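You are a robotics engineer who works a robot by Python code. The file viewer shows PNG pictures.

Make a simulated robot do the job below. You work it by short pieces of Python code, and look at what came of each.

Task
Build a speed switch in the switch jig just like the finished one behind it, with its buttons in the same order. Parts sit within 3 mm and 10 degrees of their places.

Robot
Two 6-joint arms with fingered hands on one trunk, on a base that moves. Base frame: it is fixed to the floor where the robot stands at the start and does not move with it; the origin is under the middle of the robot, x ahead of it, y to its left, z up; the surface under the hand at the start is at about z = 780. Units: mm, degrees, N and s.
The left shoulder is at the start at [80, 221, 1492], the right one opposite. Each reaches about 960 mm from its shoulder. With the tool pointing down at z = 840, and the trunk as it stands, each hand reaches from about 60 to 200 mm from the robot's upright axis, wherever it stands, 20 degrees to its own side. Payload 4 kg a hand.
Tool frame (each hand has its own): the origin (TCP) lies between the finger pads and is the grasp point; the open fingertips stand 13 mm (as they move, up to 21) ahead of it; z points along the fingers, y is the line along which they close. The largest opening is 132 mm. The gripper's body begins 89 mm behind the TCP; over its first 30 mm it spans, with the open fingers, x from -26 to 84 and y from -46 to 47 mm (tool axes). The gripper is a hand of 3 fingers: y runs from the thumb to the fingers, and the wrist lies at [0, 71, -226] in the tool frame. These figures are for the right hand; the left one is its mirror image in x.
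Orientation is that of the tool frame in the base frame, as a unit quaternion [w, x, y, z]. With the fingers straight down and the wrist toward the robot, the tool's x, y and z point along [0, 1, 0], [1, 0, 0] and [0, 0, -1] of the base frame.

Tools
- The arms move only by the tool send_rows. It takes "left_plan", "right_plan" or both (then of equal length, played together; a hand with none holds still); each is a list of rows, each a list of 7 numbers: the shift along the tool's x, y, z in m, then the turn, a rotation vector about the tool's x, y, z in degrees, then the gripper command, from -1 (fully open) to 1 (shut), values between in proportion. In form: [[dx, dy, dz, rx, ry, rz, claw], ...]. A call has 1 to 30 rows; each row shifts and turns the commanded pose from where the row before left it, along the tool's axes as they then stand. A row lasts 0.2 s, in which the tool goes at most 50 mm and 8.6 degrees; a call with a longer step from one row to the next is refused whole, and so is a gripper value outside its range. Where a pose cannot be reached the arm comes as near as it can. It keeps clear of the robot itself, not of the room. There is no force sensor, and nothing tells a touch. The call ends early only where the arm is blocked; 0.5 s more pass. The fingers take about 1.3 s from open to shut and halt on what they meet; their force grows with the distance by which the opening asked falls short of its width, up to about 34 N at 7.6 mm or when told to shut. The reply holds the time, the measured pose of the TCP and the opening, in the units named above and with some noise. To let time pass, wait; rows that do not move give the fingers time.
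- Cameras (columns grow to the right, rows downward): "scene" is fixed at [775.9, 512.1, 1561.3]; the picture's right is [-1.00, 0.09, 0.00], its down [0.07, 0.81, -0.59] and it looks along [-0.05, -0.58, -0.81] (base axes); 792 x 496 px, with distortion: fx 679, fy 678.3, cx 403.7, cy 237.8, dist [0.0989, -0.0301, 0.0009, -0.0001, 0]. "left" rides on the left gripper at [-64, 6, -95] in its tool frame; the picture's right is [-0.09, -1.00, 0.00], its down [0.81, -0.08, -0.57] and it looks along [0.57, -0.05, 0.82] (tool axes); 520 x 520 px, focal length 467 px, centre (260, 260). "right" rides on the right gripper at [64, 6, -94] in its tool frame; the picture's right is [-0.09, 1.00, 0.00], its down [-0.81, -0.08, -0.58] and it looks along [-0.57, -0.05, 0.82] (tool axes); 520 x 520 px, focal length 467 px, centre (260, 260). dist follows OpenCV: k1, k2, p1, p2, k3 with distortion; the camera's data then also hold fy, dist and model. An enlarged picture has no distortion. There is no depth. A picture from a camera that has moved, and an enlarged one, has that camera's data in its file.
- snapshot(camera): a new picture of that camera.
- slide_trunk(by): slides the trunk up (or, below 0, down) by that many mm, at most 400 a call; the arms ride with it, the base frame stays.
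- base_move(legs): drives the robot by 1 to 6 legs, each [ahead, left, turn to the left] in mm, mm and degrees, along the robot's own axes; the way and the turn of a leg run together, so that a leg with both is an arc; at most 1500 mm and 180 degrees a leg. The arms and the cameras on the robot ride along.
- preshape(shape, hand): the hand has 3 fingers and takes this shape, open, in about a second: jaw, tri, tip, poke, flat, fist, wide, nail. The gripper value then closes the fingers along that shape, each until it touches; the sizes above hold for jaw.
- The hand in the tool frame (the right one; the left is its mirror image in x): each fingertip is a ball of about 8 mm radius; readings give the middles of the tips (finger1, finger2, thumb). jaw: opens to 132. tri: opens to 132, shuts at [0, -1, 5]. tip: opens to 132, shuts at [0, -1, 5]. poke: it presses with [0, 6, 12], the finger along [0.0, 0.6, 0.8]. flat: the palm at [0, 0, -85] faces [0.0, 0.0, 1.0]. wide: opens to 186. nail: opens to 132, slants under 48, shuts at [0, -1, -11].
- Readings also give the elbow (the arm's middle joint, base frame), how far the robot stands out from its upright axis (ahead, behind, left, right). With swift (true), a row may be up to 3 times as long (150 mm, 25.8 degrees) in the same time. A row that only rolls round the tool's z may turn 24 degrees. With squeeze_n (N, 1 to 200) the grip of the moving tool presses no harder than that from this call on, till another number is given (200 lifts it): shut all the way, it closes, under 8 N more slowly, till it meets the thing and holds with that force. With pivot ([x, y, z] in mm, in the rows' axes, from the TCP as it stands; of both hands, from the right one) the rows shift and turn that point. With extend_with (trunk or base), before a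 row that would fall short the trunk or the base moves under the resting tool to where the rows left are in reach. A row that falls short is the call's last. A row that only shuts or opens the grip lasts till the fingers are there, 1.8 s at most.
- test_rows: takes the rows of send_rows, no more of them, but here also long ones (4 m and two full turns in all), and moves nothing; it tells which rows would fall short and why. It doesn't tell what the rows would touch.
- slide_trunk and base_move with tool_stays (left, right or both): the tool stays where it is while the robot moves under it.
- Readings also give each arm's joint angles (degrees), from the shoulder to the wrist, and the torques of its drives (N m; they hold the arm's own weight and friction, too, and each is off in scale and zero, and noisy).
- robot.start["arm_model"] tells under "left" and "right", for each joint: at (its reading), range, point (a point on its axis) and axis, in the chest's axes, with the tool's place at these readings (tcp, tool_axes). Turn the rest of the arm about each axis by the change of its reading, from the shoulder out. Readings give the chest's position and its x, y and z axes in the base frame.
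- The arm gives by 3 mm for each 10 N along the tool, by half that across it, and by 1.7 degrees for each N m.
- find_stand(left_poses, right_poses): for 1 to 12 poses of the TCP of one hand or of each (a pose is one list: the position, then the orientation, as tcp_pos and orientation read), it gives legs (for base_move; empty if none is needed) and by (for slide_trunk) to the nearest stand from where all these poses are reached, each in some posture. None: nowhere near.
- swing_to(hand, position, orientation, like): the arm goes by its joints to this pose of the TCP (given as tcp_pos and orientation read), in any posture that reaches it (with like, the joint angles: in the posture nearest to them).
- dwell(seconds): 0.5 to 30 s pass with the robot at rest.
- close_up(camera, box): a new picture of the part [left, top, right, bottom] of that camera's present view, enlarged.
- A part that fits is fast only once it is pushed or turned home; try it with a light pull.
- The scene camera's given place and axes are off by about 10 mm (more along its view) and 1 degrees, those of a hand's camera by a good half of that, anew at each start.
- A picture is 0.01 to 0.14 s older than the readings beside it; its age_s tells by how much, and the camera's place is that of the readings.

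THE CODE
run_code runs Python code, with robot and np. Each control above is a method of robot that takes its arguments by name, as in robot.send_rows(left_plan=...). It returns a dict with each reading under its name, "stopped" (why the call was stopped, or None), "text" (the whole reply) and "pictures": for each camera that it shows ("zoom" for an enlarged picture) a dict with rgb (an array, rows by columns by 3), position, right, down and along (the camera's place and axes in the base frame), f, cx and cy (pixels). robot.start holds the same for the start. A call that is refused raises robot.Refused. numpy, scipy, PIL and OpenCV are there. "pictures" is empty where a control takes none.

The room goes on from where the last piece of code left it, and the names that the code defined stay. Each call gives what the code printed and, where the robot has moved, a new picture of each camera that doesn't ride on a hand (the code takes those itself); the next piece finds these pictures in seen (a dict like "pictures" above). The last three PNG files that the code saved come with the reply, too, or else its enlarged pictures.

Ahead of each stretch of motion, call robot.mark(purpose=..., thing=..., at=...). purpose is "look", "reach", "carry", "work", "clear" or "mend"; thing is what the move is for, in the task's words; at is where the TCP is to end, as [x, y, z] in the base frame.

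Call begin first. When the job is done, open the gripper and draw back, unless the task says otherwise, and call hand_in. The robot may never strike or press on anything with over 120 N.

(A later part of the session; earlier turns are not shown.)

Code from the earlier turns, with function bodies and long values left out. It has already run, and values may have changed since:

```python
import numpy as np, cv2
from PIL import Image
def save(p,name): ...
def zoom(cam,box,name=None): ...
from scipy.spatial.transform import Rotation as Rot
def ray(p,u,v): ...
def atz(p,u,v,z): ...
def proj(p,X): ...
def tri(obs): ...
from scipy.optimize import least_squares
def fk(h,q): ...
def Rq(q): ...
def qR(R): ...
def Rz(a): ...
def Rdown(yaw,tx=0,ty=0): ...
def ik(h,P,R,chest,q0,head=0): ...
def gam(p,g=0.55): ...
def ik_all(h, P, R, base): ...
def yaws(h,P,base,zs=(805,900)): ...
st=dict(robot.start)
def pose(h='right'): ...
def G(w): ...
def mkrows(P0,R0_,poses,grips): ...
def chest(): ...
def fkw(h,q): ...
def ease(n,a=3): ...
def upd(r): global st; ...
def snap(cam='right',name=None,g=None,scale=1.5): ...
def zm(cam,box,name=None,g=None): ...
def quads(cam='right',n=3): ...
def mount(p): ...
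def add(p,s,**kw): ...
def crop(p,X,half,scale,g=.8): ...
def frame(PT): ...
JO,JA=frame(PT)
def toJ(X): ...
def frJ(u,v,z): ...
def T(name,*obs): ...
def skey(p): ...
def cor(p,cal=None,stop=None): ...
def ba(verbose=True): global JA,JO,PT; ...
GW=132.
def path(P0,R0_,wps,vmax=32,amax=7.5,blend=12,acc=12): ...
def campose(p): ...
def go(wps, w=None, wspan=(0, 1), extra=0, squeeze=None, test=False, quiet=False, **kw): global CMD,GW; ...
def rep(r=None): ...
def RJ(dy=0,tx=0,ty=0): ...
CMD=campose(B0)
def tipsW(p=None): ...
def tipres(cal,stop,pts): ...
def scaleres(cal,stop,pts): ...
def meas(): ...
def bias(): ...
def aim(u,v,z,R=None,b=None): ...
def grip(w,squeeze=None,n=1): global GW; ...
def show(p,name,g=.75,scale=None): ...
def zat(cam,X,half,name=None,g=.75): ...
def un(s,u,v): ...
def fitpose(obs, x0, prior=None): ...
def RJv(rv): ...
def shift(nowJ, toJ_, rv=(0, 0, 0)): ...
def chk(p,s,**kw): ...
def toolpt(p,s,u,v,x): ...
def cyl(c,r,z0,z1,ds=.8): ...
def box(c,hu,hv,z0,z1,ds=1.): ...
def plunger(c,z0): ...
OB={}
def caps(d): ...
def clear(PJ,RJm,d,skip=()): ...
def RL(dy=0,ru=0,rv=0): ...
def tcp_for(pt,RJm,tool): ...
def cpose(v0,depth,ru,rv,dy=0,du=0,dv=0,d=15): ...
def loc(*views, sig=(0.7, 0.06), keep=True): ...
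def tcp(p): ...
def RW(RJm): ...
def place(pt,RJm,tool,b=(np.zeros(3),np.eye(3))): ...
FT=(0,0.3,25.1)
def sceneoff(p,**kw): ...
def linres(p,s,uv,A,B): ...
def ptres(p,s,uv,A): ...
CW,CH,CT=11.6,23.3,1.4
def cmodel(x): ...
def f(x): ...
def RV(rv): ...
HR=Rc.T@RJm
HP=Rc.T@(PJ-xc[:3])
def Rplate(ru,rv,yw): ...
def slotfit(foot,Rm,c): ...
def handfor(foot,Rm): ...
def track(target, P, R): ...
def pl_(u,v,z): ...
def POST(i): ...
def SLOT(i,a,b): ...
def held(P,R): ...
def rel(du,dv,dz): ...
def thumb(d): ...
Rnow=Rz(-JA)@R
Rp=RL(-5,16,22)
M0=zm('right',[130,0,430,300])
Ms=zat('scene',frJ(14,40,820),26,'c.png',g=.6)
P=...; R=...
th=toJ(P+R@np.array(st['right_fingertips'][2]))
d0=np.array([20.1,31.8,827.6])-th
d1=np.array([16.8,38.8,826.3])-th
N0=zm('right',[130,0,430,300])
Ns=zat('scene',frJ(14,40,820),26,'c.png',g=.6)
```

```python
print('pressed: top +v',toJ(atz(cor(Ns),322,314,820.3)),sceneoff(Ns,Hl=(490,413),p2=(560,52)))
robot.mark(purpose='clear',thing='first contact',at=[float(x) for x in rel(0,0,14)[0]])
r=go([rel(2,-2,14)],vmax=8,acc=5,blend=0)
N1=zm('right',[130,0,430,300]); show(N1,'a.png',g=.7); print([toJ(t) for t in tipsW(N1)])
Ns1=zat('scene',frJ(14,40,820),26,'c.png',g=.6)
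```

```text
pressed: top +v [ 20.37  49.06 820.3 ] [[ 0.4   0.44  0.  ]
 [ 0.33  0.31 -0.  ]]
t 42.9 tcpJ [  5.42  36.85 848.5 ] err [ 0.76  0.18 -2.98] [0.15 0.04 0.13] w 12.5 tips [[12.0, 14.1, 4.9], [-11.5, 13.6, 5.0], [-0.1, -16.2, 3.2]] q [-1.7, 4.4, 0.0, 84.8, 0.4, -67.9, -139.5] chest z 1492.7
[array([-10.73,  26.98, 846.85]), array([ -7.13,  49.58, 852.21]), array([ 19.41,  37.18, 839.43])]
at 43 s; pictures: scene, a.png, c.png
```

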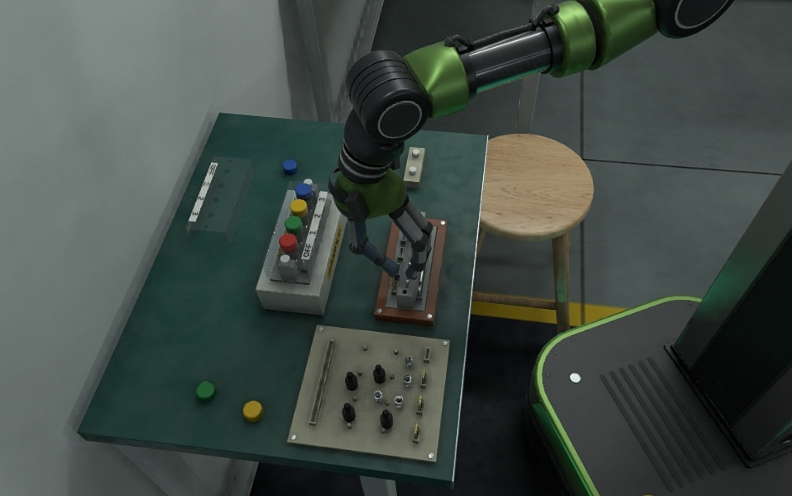

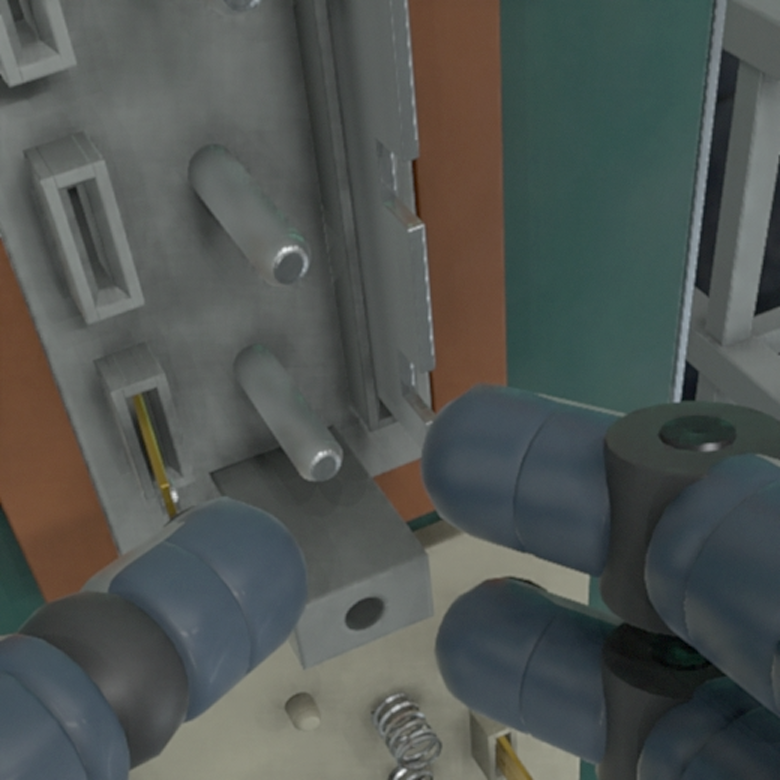

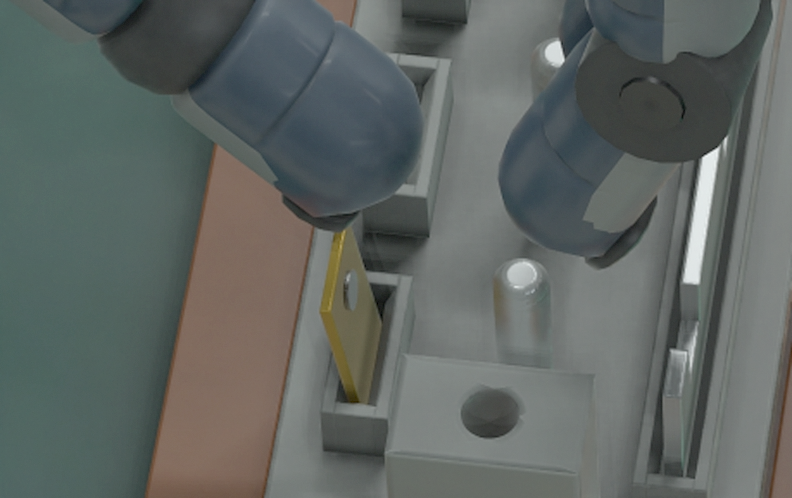

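```python
o=sceneoff(Ns1,Hl=(489,412),p3=(521,272)); print(o); PO=np.array([0.45,0.4,0])
P,R=loc((N1,1.5,{POST(2):(290,265),POST(3):(323,466),pl_(0,63,828):(365,612),SLOT(2,1,1):(88,323),SLOT(2,-1,1):(144,305),SLOT(2,1,-1):(46,180),SLOT(1,-1,1):(76,64)}))
ob=[(Ns1,1,(325,311),(0,CW/2,CH)),(Ns1,1,(341,232),(0,-CW/2,CH)),(N1,1.5,(166,491),(0,-CW/2,CH))]
def f(x):
    m=cmodel(x)
    return np.r_[ptres(Ns1,1,(325,311),m(0,1,1)),ptres(Ns1,1,(341,232),m(0,-1,1))*.3,ptres(N1,1.5,(166,491),m(0,-1,1))*.5,linres(Ns1,1,(351,400),m(0,1,0),m(0,1,1)),linres(N1,1.5,(137,397),m(0,-1,0),m(0,-1,1)),x[3]/20]
s=least_squares(f,[17,42,797,0,8,0]); print(s.x,np.round(s.fun,2))
print('slot',toJ(atz(cor(Ns1),323,412,804.5)),toJ(atz(cor(Ns1),388,417,804.5)))
Sm=zat('scene',frJ(140,25,835),30,'a.png',g=.6)
Nz=zm('right',[150,130,215,205]); show(Nz,'b.png',g=.6)
```

```text
[[0.52 0.34 0.  ]
 [0.48 0.19 0.  ]]
loc [ 0.17  0.26  0.43  0.01 -0.   -0.  ] res [0.5 0.8 0.5 0.4 0.8 2.9 0.5] tcpJ [  5.77  37.02 849.02]
[ 17.    44.66 797.82   2.92   7.58   1.56] [ 0.03  0.09 -0.03 -0.32 -0.03  0.    0.04  0.03  0.15]
slot [ 20.66  51.27 804.5 ] [ 13.77  51.02 804.5 ]
at 43 s; pictures: a.png, b.png
```

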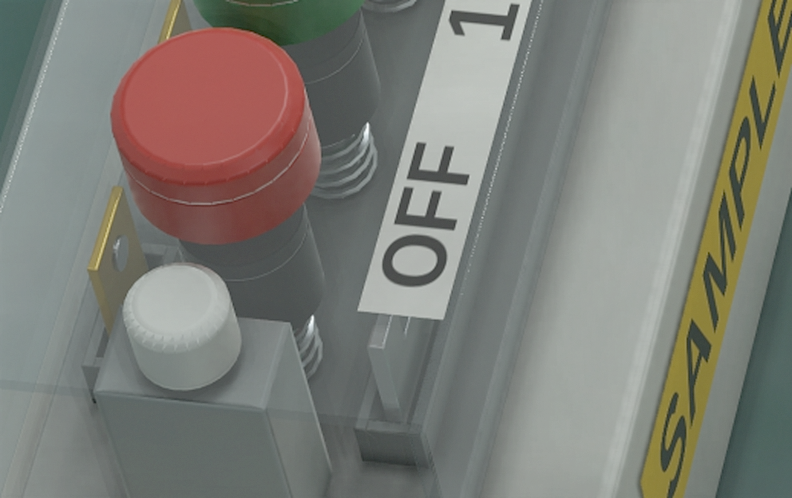

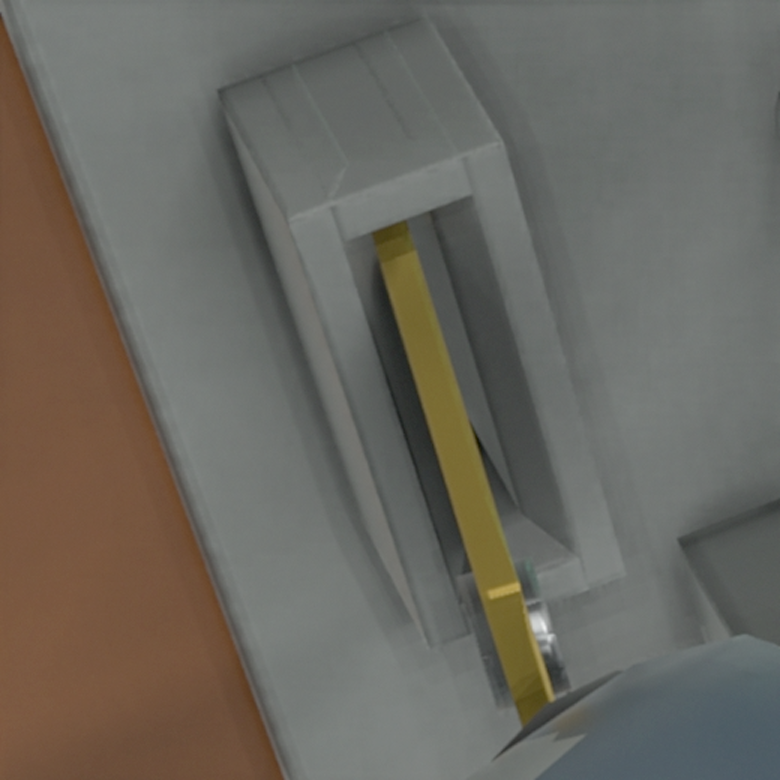

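```python
OB['c0']=box((18.5,42.5),2,6,804,821); del OB['ts0']
NB=(np.zeros(3),np.eye(3))
robot.mark(purpose='reach',thing='second contact',at=[float(x) for x in frJ(-36.5,163.2,811.6)])
r=go([(frJ(0,70,858),RW(RL(0,8,12))),aim(-37.5,152,848,b=NB),aim(-38.3,164.4,825.5,b=NB)],w=6,vmax=30,blend=12,extra=1)
G0=snap('right','a.png',.75); print(toJ(campose(G0)[0]))
G1=zm('right',[215,130,345,260]); show(G1,'b.png')
```

```text
t 45.1 tcpJ [-36.46 165.29 824.  ] err [ 1.84  0.89 -1.5 ] [-0.16 -0.02 -0.  ] w 6.6 tips [[11.4, 11.2, 4.6], [-12.7, 11.0, 4.8], [0.3, -12.4, 4.5]] q [-31.9, 12.4, 0.0, 70.1, -38.0, -65.7, -108.5] chest z 1492.2
[-36.97 164.88 825.17]
at 45 s; pictures: scene, a.png, b.png
```

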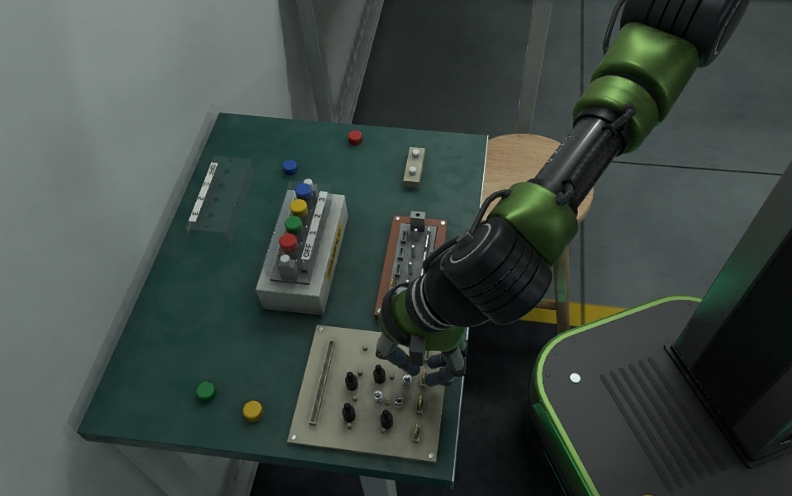

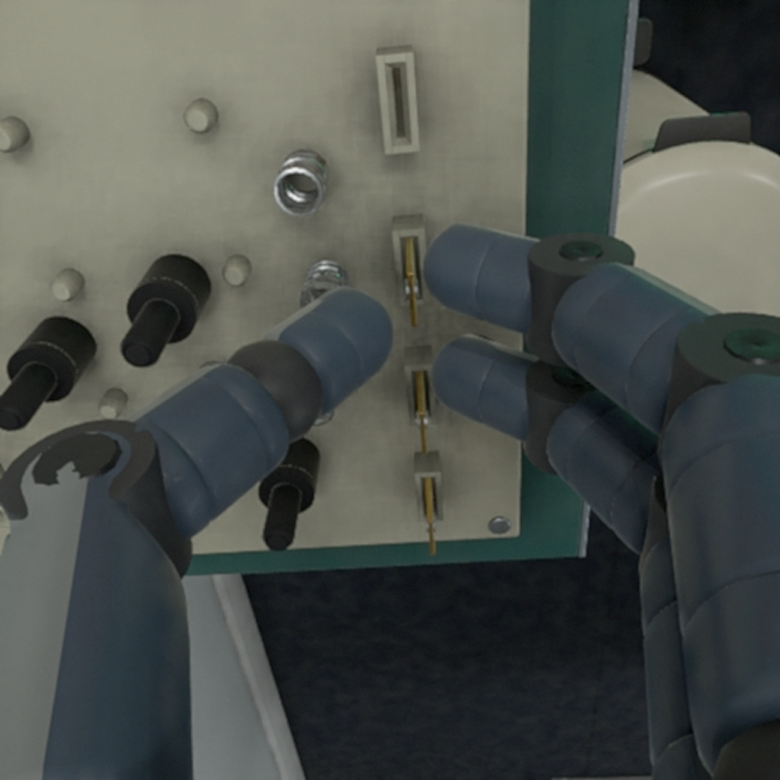

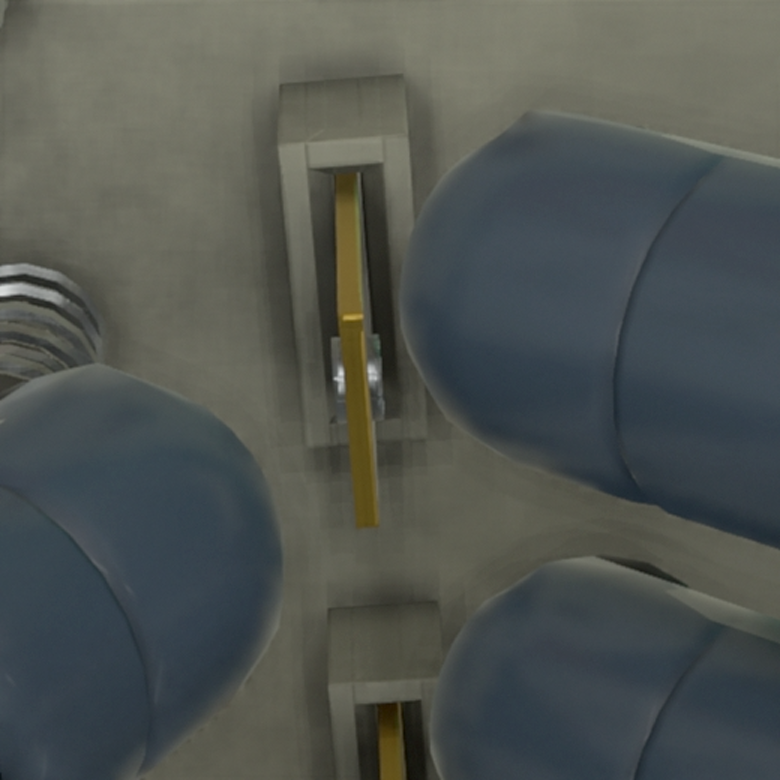

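```python
CT=1.1
P,R=loc((G0,1.5,dict(g1=(199,121),g2=(235,273),g0=(7,139),PC=(139,351),Knl=(499,525),PD=(278,538),s0=(298,191))),(G1,1.5,dict(c1a=(352,318),c1b=(368,527))))
print(toJ(atz(cor(G1),*un(1.5,352,318),809.9)),toJ(atz(cor(G1),*un(1.5,368,527),809.9)))
b=(CMD[0]-P,np.eye(3))
r=go([aim(-37.0,163.0,819,b=b),aim(-37.0,163.0,811.8,b=b)],vmax=5,acc=4,blend=2,extra=1)
H0=zm('right',[215,130,345,260]); show(H0,'a.png'); print(toJ(campose(H0)[0]))
H1=snap('right','b.png',.75)
```

```text
loc [ 0.37 -1.25  0.54 -0.02 -0.02 -0.  ] res [1.  1.1 1.4 1.3 0.4 1.1 1.5 0.2 3.5] tcpJ [-36.27 163.74 825.69]
[-36.74 157.6  809.9 ] [-36.71 169.47 809.9 ]
t 46.2 tcpJ [-37.05 163.92 810.7 ] err [ 1.98  0.25 -0.91] [-0.09  0.07 -0.  ] w 6.0 tips [[11.4, 11.2, 4.6], [-12.7, 11.0, 4.8], [0.3, -12.4, 4.5]] q [-31.8, 13.1, 0.0, 66.7, -38.8, -63.5, -106.6] chest z 1492.2
[-36.9  163.34 810.06]
at 46 s; pictures: scene, a.png, b.png
```

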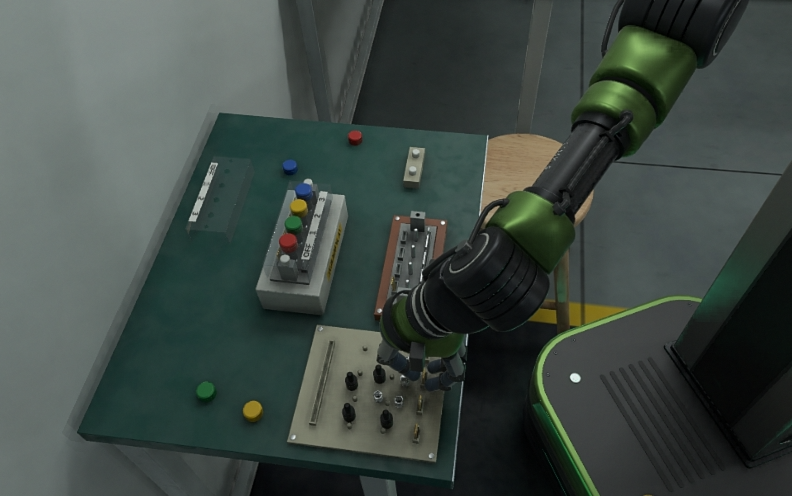

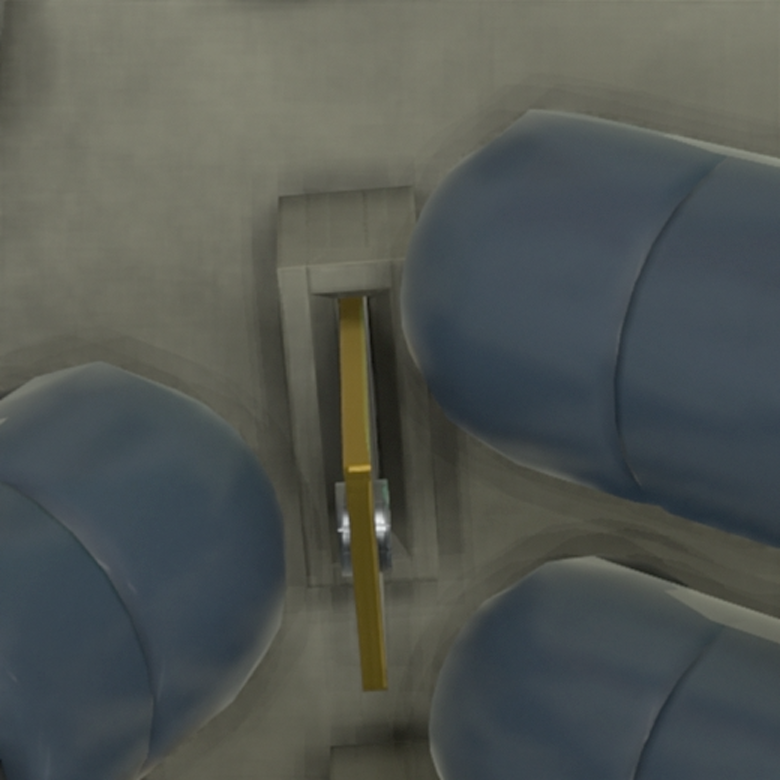

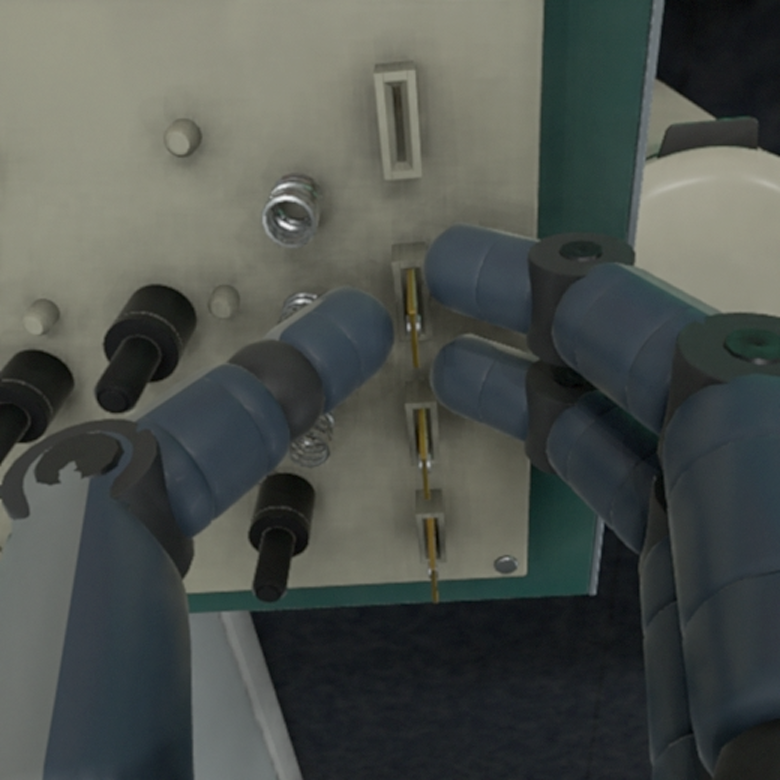

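```python
CW=11.8
P,R=loc((H1,1.5,dict(g1=(180,143),g2=(222,305),PC=(115,396),Knl=(505,565),PD=(269,588),s0=(289,222))))
ea,eb=[R.T@(atz(cor(H0),*un(1.5,*uv),809.9)-P) for uv in((359,468),(375,690))]; print('top in tool',ea,eb,(ea+eb)/2)
if abs((ea+eb)[0]/2)<1.0:
    r=grip(0,squeeze=2)
    H2=zm('right',[245,185,315,255]); show(H2,'a.png',g=.6,scale=1)
    robot.mark(purpose='carry',thing='second contact',at=[float(x) for x in place((17,-42,801),RL(0,-14,5),FT)[0]])
    r=go([rel(0,0,26)],vmax=9,acc=5)
    I2b=zm('right',[245,185,315,255]); show(I2b,'b.png',g=.6)
    Isb=zat('scene',frJ(-37,165,822),19,'c.png',g=.6)
```

```text
loc [ 0.47  0.01  1.02 -0.01 -0.02  0.01] res [0.8 1.2 0.9 1.5 0.9 0.8] tcpJ [-36.41 163.46 811.08]
top in tool [5.7  0.58 1.2 ] [-6.29  0.46  1.17] [-0.3   0.52  1.18]
t 47.2 tcpJ [-36.95 163.94 810.6 ] err [ 2.08  0.28 -1.01] [-0.09  0.07 -0.  ] w 0.1 tips [[11.9, 7.4, 4.4], [-11.9, 6.5, 5.1], [0.4, -6.1, 4.1]] q [-31.8, 13.0, 0.0, 66.7, -38.8, -63.4, -106.6] chest z 1492.2
t 48.5 tcpJ [-37.05 163.09 836.6 ] err [ 1.97 -0.57 -1.01] [ 0.  0. -0.] w 0.1 tips [[11.9, 7.4, 4.4], [-11.9, 6.5, 5.1], [0.4, -6.1, 4.1]] q [-32.0, 11.8, 0.0, 73.0, -37.4, -67.5, -109.9] chest z 1492.2
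at 49 s; pictures: scene, a.png, b.png, c.png
```

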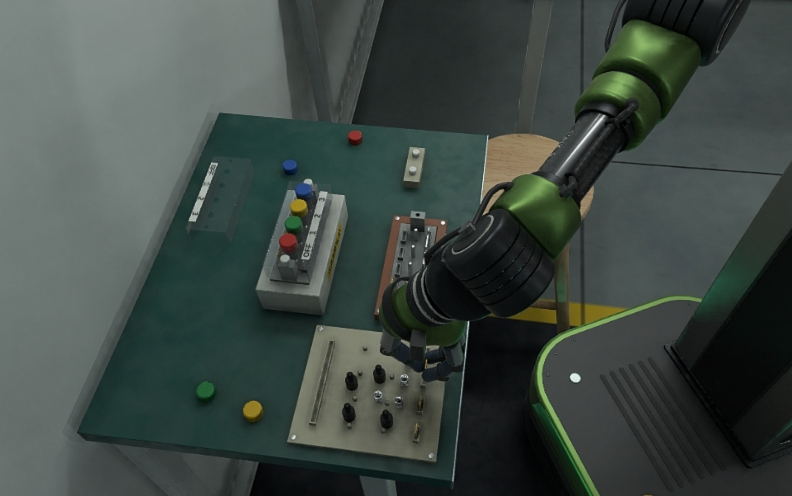

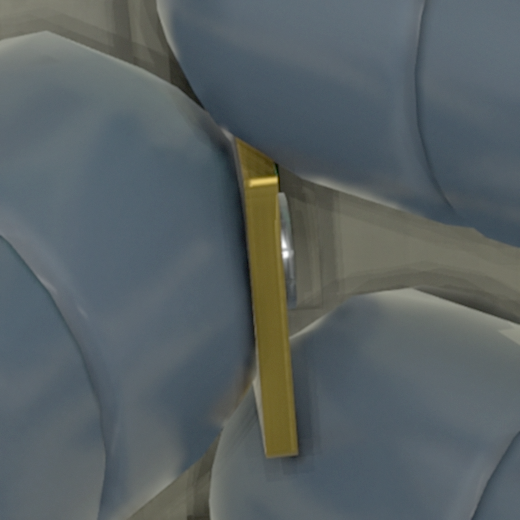

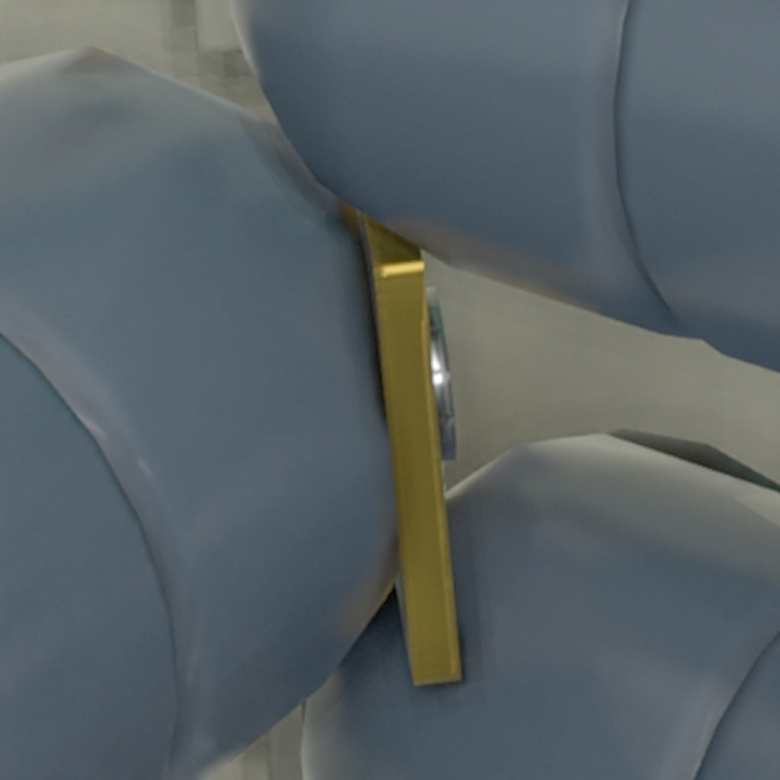

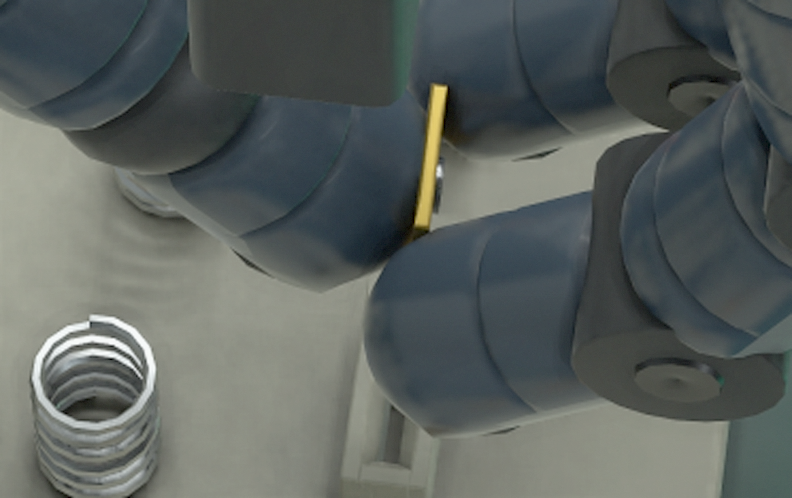

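```python
def sub(p,box,s,name,g=.55):
    x0,y0,x1,y1=box; im=gam(p,g)[y0:y1,x0:x1]; Image.fromarray(cv2.resize(im,None,fx=s,fy=s,interpolation=cv2.INTER_CUBIC)).save(name)
sub(I2b,(210,120,330,330),4,'a.png')
sub(H0,(200,290,290,410),7,'b.png')
```

```text
at 49 s; pictures: a.png, b.png
```

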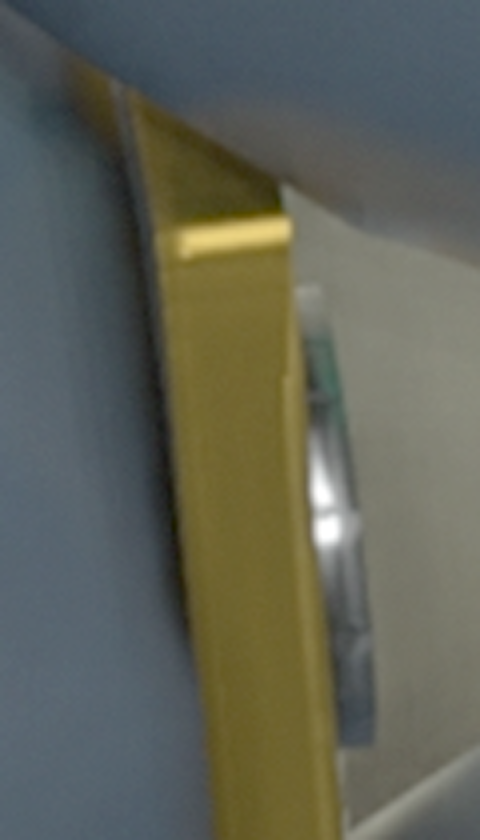

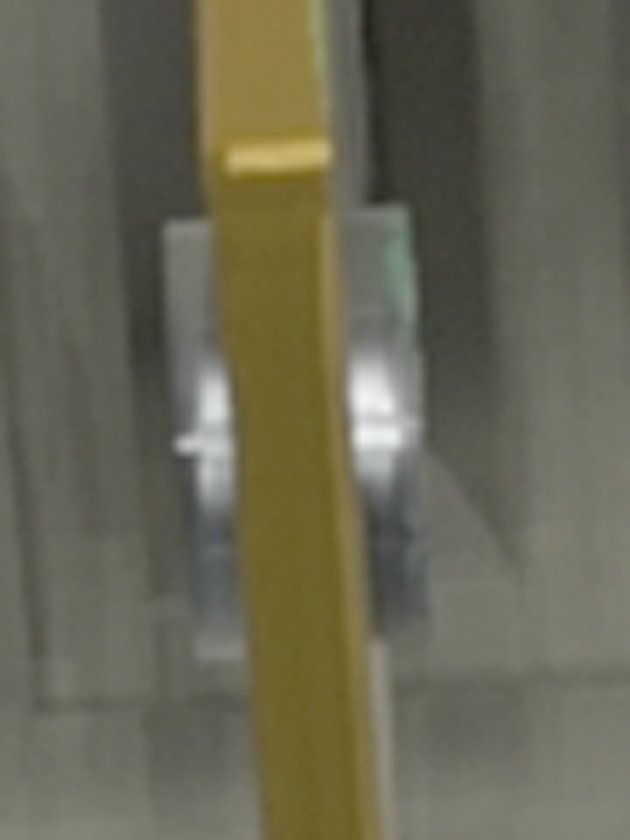

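```python
def cr(box,s,u,v): return ((u+.5)/s-.5+box[0],(v+.5)/s-.5+box[1])
def rivet(p,x,rv,side,end):
    Rm=RV(x[3:6]); C=frJ(*(x[:3]+Rm@[side*rv[2],0,CH-rv[0]])); n=Rz(JA)@Rm[:,0]; d=C-cor(p)['position']; e=np.cross(n,d); e/=np.linalg.norm(e)
    e*=np.sign(e@cor(p)['down']); return C+end*rv[1]*e
bx=(200,290); rob=[(-1,-1,(407,205)),(-1,1,(431,640)),(1,-1,(166,220)),(1,1,(197,659))]
def f(y):
    x=np.r_[y[:2],809.9-CH,0,y[2],y[3]]; m=cmodel(x)
    return np.r_[np.concatenate([ptres(H0,1,cr(bx,7,*uv),rivet(H0,x,y[4:7],a,e)) for a,e,uv in rob]),ptres(H0,1.5,(359,468),m(0,-1,1)),ptres(H0,1.5,(375,690),m(0,1,1)),linres(H0,1.5,(350,298),m(0,-1,0),m(0,-1,1))*3]
s=least_squares(f,[-36.7,163.3,0,0,5,2.2,1.2]); print(s.x,np.round(s.fun,2)); RIV=s.x[4:7]
P,R=campose(I2b); bx=(210,120)
def fitc(p,P,R,top,riv,side=(),extra=None,ztop=1.2):
    def f(x):
        m=cmodel(x); t=R.T@(m(0,0,1)-P); rel_=np.degrees(Rot.from_matrix((Rz(-JA)@R@RL().T).T@RV(x[3:6])).as_rotvec())
        out=[ptres(p,1,uv,m(0,b,1))/.05 for b,uv in top]+[ptres(p,1,uv,rivet(p,x,RIV,a,e))/[.04,.15] for a,e,uv in riv]+[[linres(p,1,uv,m(a,-1,0),m(a,-1,1))/.04] for a,uv in side]
        return np.r_[np.concatenate(out),(t[2]-ztop)/.4,rel_[0]/2,[] if extra is None else extra(m)]
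    Rh=Rz(-JA)@R@RL().T
    s=least_squares(f,np.r_[toJ(P+R@[0,0,24.5]),np.degrees(Rot.from_matrix(Rh).as_rotvec())]); x=s.x; m=cmodel(x)
    print('contact',x,'rel',np.degrees(Rot.from_matrix(Rh.T@RV(x[3:6])).as_rotvec()),'foot tool',R.T@(m(0,0,0)-P),'res',np.round(s.fun,1))
    global HR,HP; Rc=RV(x[3:6]); HR=Rc.T@Rz(-JA)@R; HP=Rc.T@(toJ(P)-x[:3]); return x
top=[(-1,un(1.5,401,269)),(1,un(1.5,438,683))]; riv=[(-1,-1,cr(bx,4,319,287)),(-1,1,cr(bx,4,377,744))]; side=[(1,cr(bx,4,122,92)),(-1,cr(bx,4,281,185))]
fitc(I2b,P,R,top,riv); fitc(I2b,P,R,top,[],side); x=fitc(I2b,P,R,top,riv,side)
m=cmodel(x); print(proj(cor(Isb),np.array([m(0,-1,1),m(0,1,1),m(0,1,.85),m(0,1,0)])))
for depth in(3,4.5):
    for ru in(-10,-12,-14,-17):
        out=[]
        for rv in(-3,0,3,6):
            Rm=Rplate(ru,rv,0); foot=np.array([17,-42-0.3,804.5-depth]); out.append((clear(foot+Rm@HP,Rm@HR,13)[:2],clear(foot+Rm@HP,Rm@HR,18)[0],float(slotfit(foot,Rm,(17,-42)))))
        print(depth,'ru',ru,out)
```

```text
[-36.72 163.75  -0.51  -0.58   5.11   2.24   1.22] [-0.02 -0.01  0.03  0.01  0.01  0.01 -0.   -0.01  0.    0.08 -0.02 -0.08 -0.  ]
contact [-37.81 165.98 812.34   1.68  -4.69   0.78] rel [ 1.77 -4.72  0.76] foot tool [-1.41  0.4  24.15] res [-0.   0.4  0.1 -1.1  0.2  0.8 -0.3  1.1 -0.6  0.9]
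contact [-36.82 166.33 812.31   2.31  -7.2    0.47] rel [ 2.4  -7.22  0.45] foot tool [-1.76 -0.6  24.18] res [ 0.8  0.  -0.  -0.3  0.2 -0.8 -0.3  1.2]
contact [-37.68 166.   812.4    1.79  -5.04   1.  ] rel [ 1.88 -5.07  0.98] foot tool [-1.44  0.27 24.09] res [-0.3  0.4  0.7 -0.9 -0.7  0.9 -0.5  1.1  2.2 -1.4 -0.8  0.9]
[[437.39 109.69]
 [420.78 249.14]
 [416.86 269.95]
 [395.13 385.18]]
3 ru -10 [((-2.5, 'block-1'), -2.8, 0.6), ((-2.1, 'block-1'), -2.7, 0.6), ((-1.7, 'block-1'), -2.4, 0.6), ((-1.2, 'block-1'), -2.0, 0.5)]
3 ru -12 [((-1.7, 'block-1'), -2.0, 0.5), ((-1.3, 'block-1'), -2.0, 0.6), ((-0.9, 'block-1'), -1.7, 0.5), ((-0.4, 'block-1'), -1.2, 0.5)]
3 ru -14 [((-1.0, 'block-1'), -1.3, 0.5), ((-0.6, 'block-1'), -1.2, 0.5), ((-0.1, 'block-1'), -0.9, 0.5), ((0.5, 'block-1'), -0.5, 0.4)]
3 ru -17 [((0.1, 'block-1'), -0.3, 0.4), ((0.5, 'block-1'), 0.0, 0.5), ((1.0, 'block-1'), 0.2, 0.4), ((1.6, 'block-1'), 0.6, 0.3)]
4.5 ru -10 [((-2.5, 'block-1'), -2.8, 0.3), ((-2.1, 'block-1'), -2.7, 0.4), ((-1.7, 'block-1'), -2.4, 0.3), ((-1.3, 'block-1'), -2.0, 0.3)]
4.5 ru -12 [((-1.7, 'block-1'), -2.0, 0.3), ((-1.3, 'block-1'), -2.0, 0.4), ((-0.9, 'block-1'), -1.7, 0.3), ((-0.4, 'block-1'), -1.2, 0.3)]
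4.5 ru -14 [((-1.0, 'block-1'), -1.3, 0.3), ((-0.6, 'block-1'), -1.2, 0.4), ((-0.1, 'block-1'), -0.9, 0.3), ((0.5, 'block-1'), -0.5, 0.3)]
4.5 ru -17 [((-0.2, 'post1'), -1.1, 0.2), ((0.5, 'block-1'), -0.3, 0.3), ((1.0, 'block-1'), 0.2, 0.2), ((1.6, 'block-1'), 0.6, 0.2)]
at 49 s; pictures: none, as the robot has not moved
```

```python
_go=go
def go(wps,**kw):
    k={a:kw[a] for a in('vmax','amax','blend','acc') if a in kw}
    poses,t=path(CMD[0],CMD[1],wps,**k); rows=mkrows(CMD[0],CMD[1],poses,[G(GW)]*len(poses))
    if np.linalg.norm(poses[-1][0]-CMD[0])>40:
        tx=robot.test_rows(right_plan=rows[:30])['text']
        if not tx.startswith('every row is in reach'): raise Exception(tx)
    return _go(wps,**kw)
def addb(T,b): return (T[0]+Rz(JA)@np.array(b,float),T[1])
Rm=Rplate(-16,2,0)
T1=handfor((17.4,-41.9,808.5),Rm); T0=handfor((17.4,-38,838),Rm)
BI=(-1.3,-0.6,1.0)
r=go([rel(5,-10,32),addb(T0,BI),addb(T1,BI)],vmax=30,blend=10,acc=10,extra=1)
J0=snap('right','a.png',.75); print(toJ(campose(J0)[0]),toJ(T1[0]))
J2=zm('right',[245,185,315,255]); show(J2,'b.png',g=.6)
Js=zat('scene',frJ(14,-42,816),30,'c.png',g=.6)
```

```text
t 51.3 tcpJ [ 21.25 -38.13 832.1 ] err [ 1.97 -1.61 -0.56] [-0.08  0.26  0.14] w 0.1 tips [[11.9, 7.4, 4.4], [-11.9, 6.5, 5.1], [0.4, -6.1, 4.1]] q [-11.9, 4.6, 0.0, 80.4, -35.5, -71.8, -137.1] chest z 1492.2
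[ 19.81 -37.51 831.53] [ 20.59 -35.93 831.66]
at 51 s; pictures: scene, a.png, b.png, c.png
```

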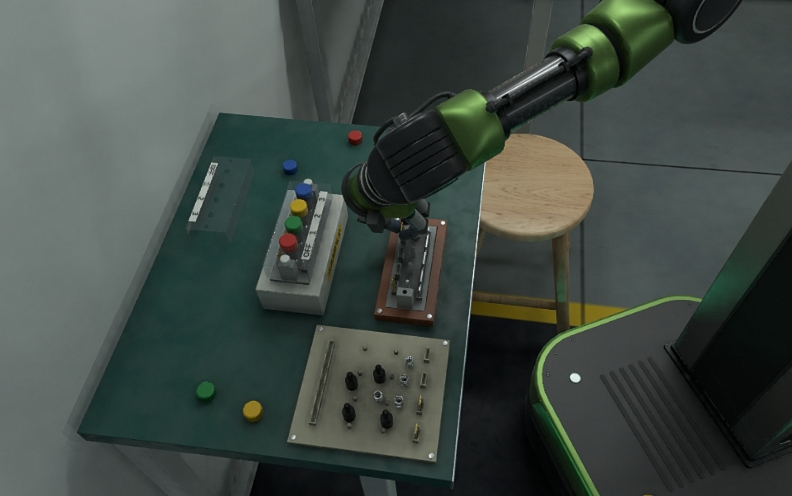

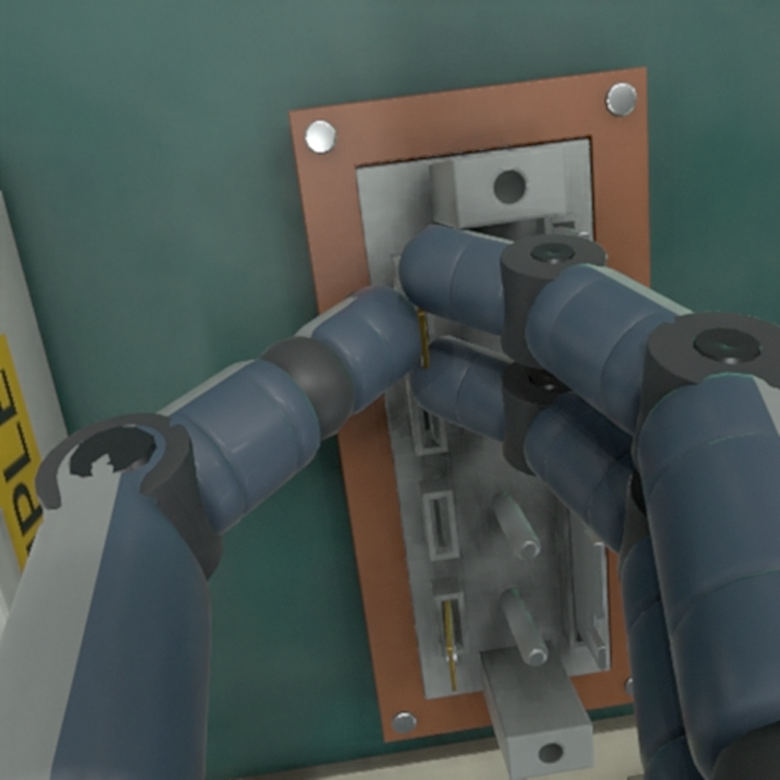

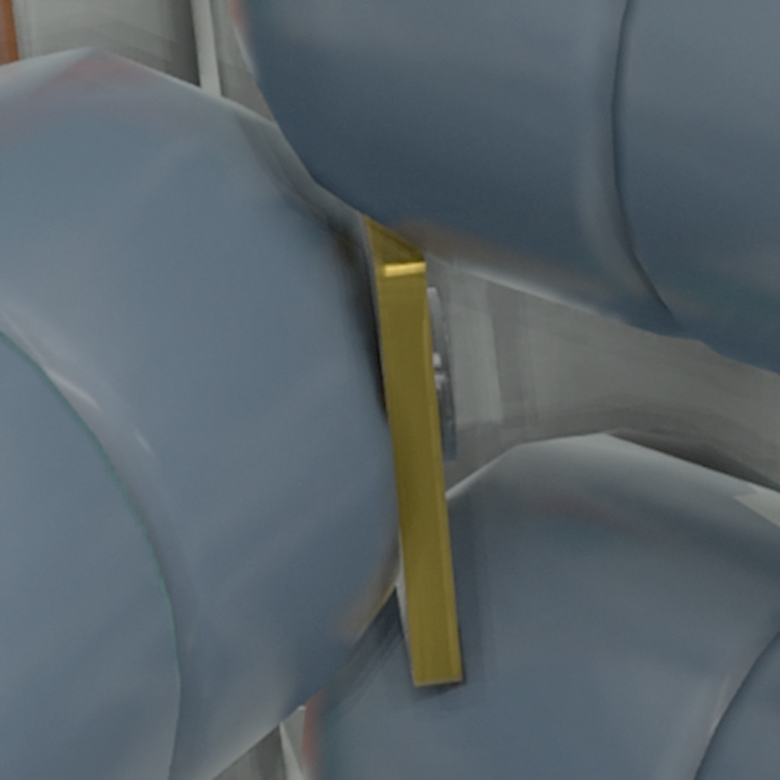

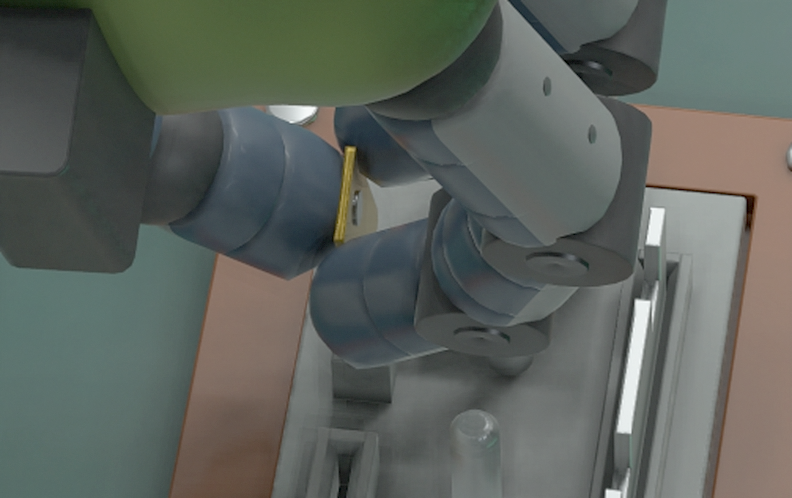

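```python
Ja=zm('right',[190,40,440,190]); show(Ja,'a.png',scale=1.6)
Jb=zm('right',[245,270,425,520]); show(Jb,'b.png',scale=1.7)
Js2=zat('scene',frJ(19,-38,822),18); sub(Js2,(280,100,520,400),3,'c.png')
```

```text
at 51 s; pictures: a.png, b.png, c.png
```

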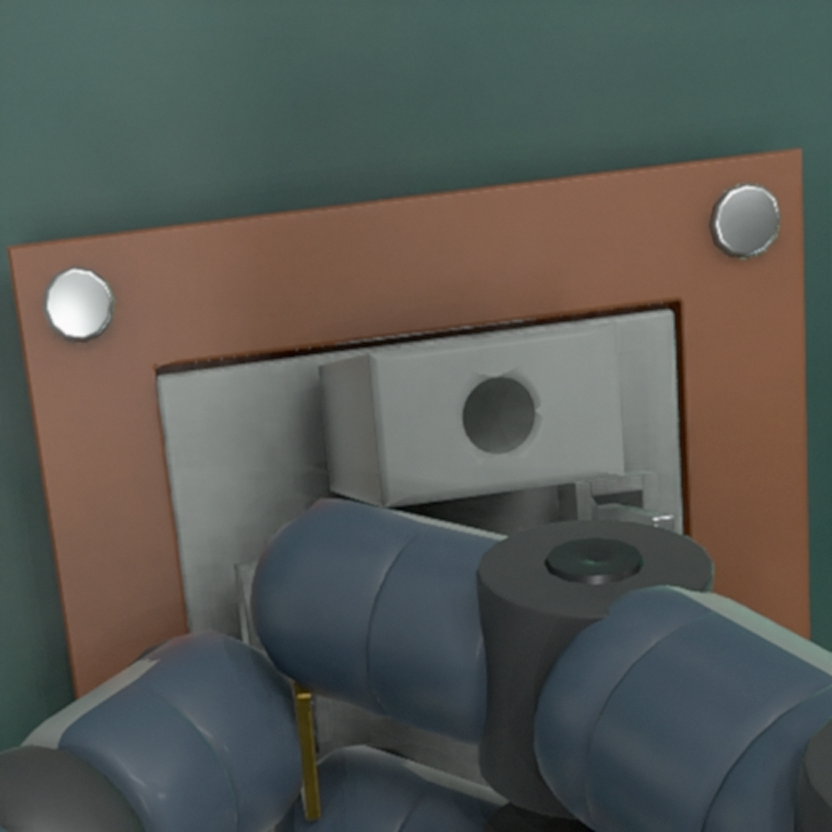

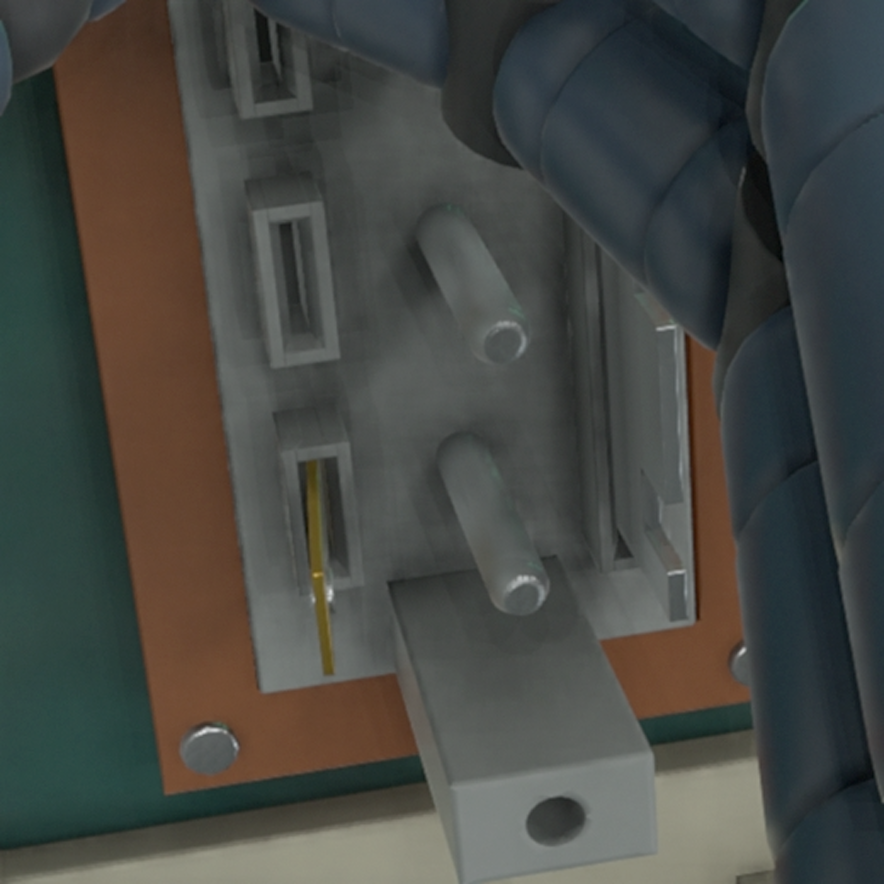

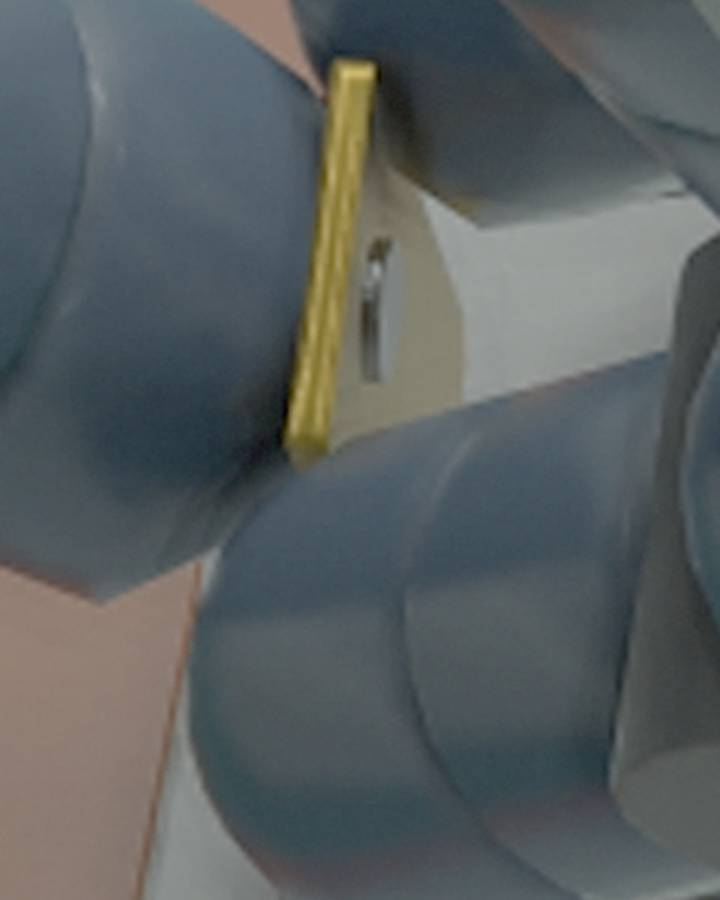

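```python
def HOLE(s): return pl_(0,63*s,828)
P,R=loc((Ja,1.6,{'Jfr':(79,303),'Jnr':(745,220),HOLE(-1):(499,414)}),(Jb,1.7,{POST(2):(504,343),POST(3):(524,596),HOLE(1):(556,821),SLOT(2,1,-1):(251,209),SLOT(2,-1,-1):(324,203),SLOT(2,1,1):(271,367),SLOT(2,-1,1):(340,360),SLOT(1,1,1):(240,118),SLOT(1,-1,1):(312,110),'Jfl':(210,749)}),keep=False)
print('held',held(P,R)[0])
bs=(280,100)
ex=lambda m: np.r_[ptres(Js2,1,cr(bs,3,355,62),m(0,-1,1))/.25,ptres(Js2,1,cr(bs,3,306,442),m(0,1,1))/.25,ptres(Js2,1,cr(bs,3,463,325),m(-1,-1,0))/[.12,.35]]
print(ex(cmodel(np.r_[held(P,R)[0],np.degrees(Rot.from_matrix(held(P,R)[1]).as_rotvec())])))
x=fitc(J2,P,R,top,riv,side,extra=ex)
print('first contact top',toJ(atz(cor(Jb),*un(1.7,319,575),820.7)),toJ(atz(cor(Jb),*un(1.7,328,675),820.7)))
```

```text
loc [ 1.56 -0.5  -0.76 -0.05 -0.01 -0.06] res [1.3 0.9 1.5 0.1 0.7 1.  1.  1.6 0.7 1.  1.1 0.3 0.7] tcpJ [ 21.51 -37.7  830.74]
held [ 18.27 -43.74 807.6 ]
[ 0.03  6.64  0.25  5.78 -1.63  6.86]
contact [ 18.24 -44.73 809.42 -17.68   2.73   0.51] rel [ 0.33 -4.51  0.97] foot tool [ 0.07  0.47 22.68] res [-0.8  0.6  0.1 -1.1 -0.  -0.3 -0.1  0.3  2.4 -1.4 -4.4  0.2 -0.8  1.1 -0.4  0.8 -0.9  1.3]
first contact top [ 20.02  36.93 820.7 ] [ 20.27  48.62 820.7 ]
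at 51 s; pictures: none, as the robot has not moved
```

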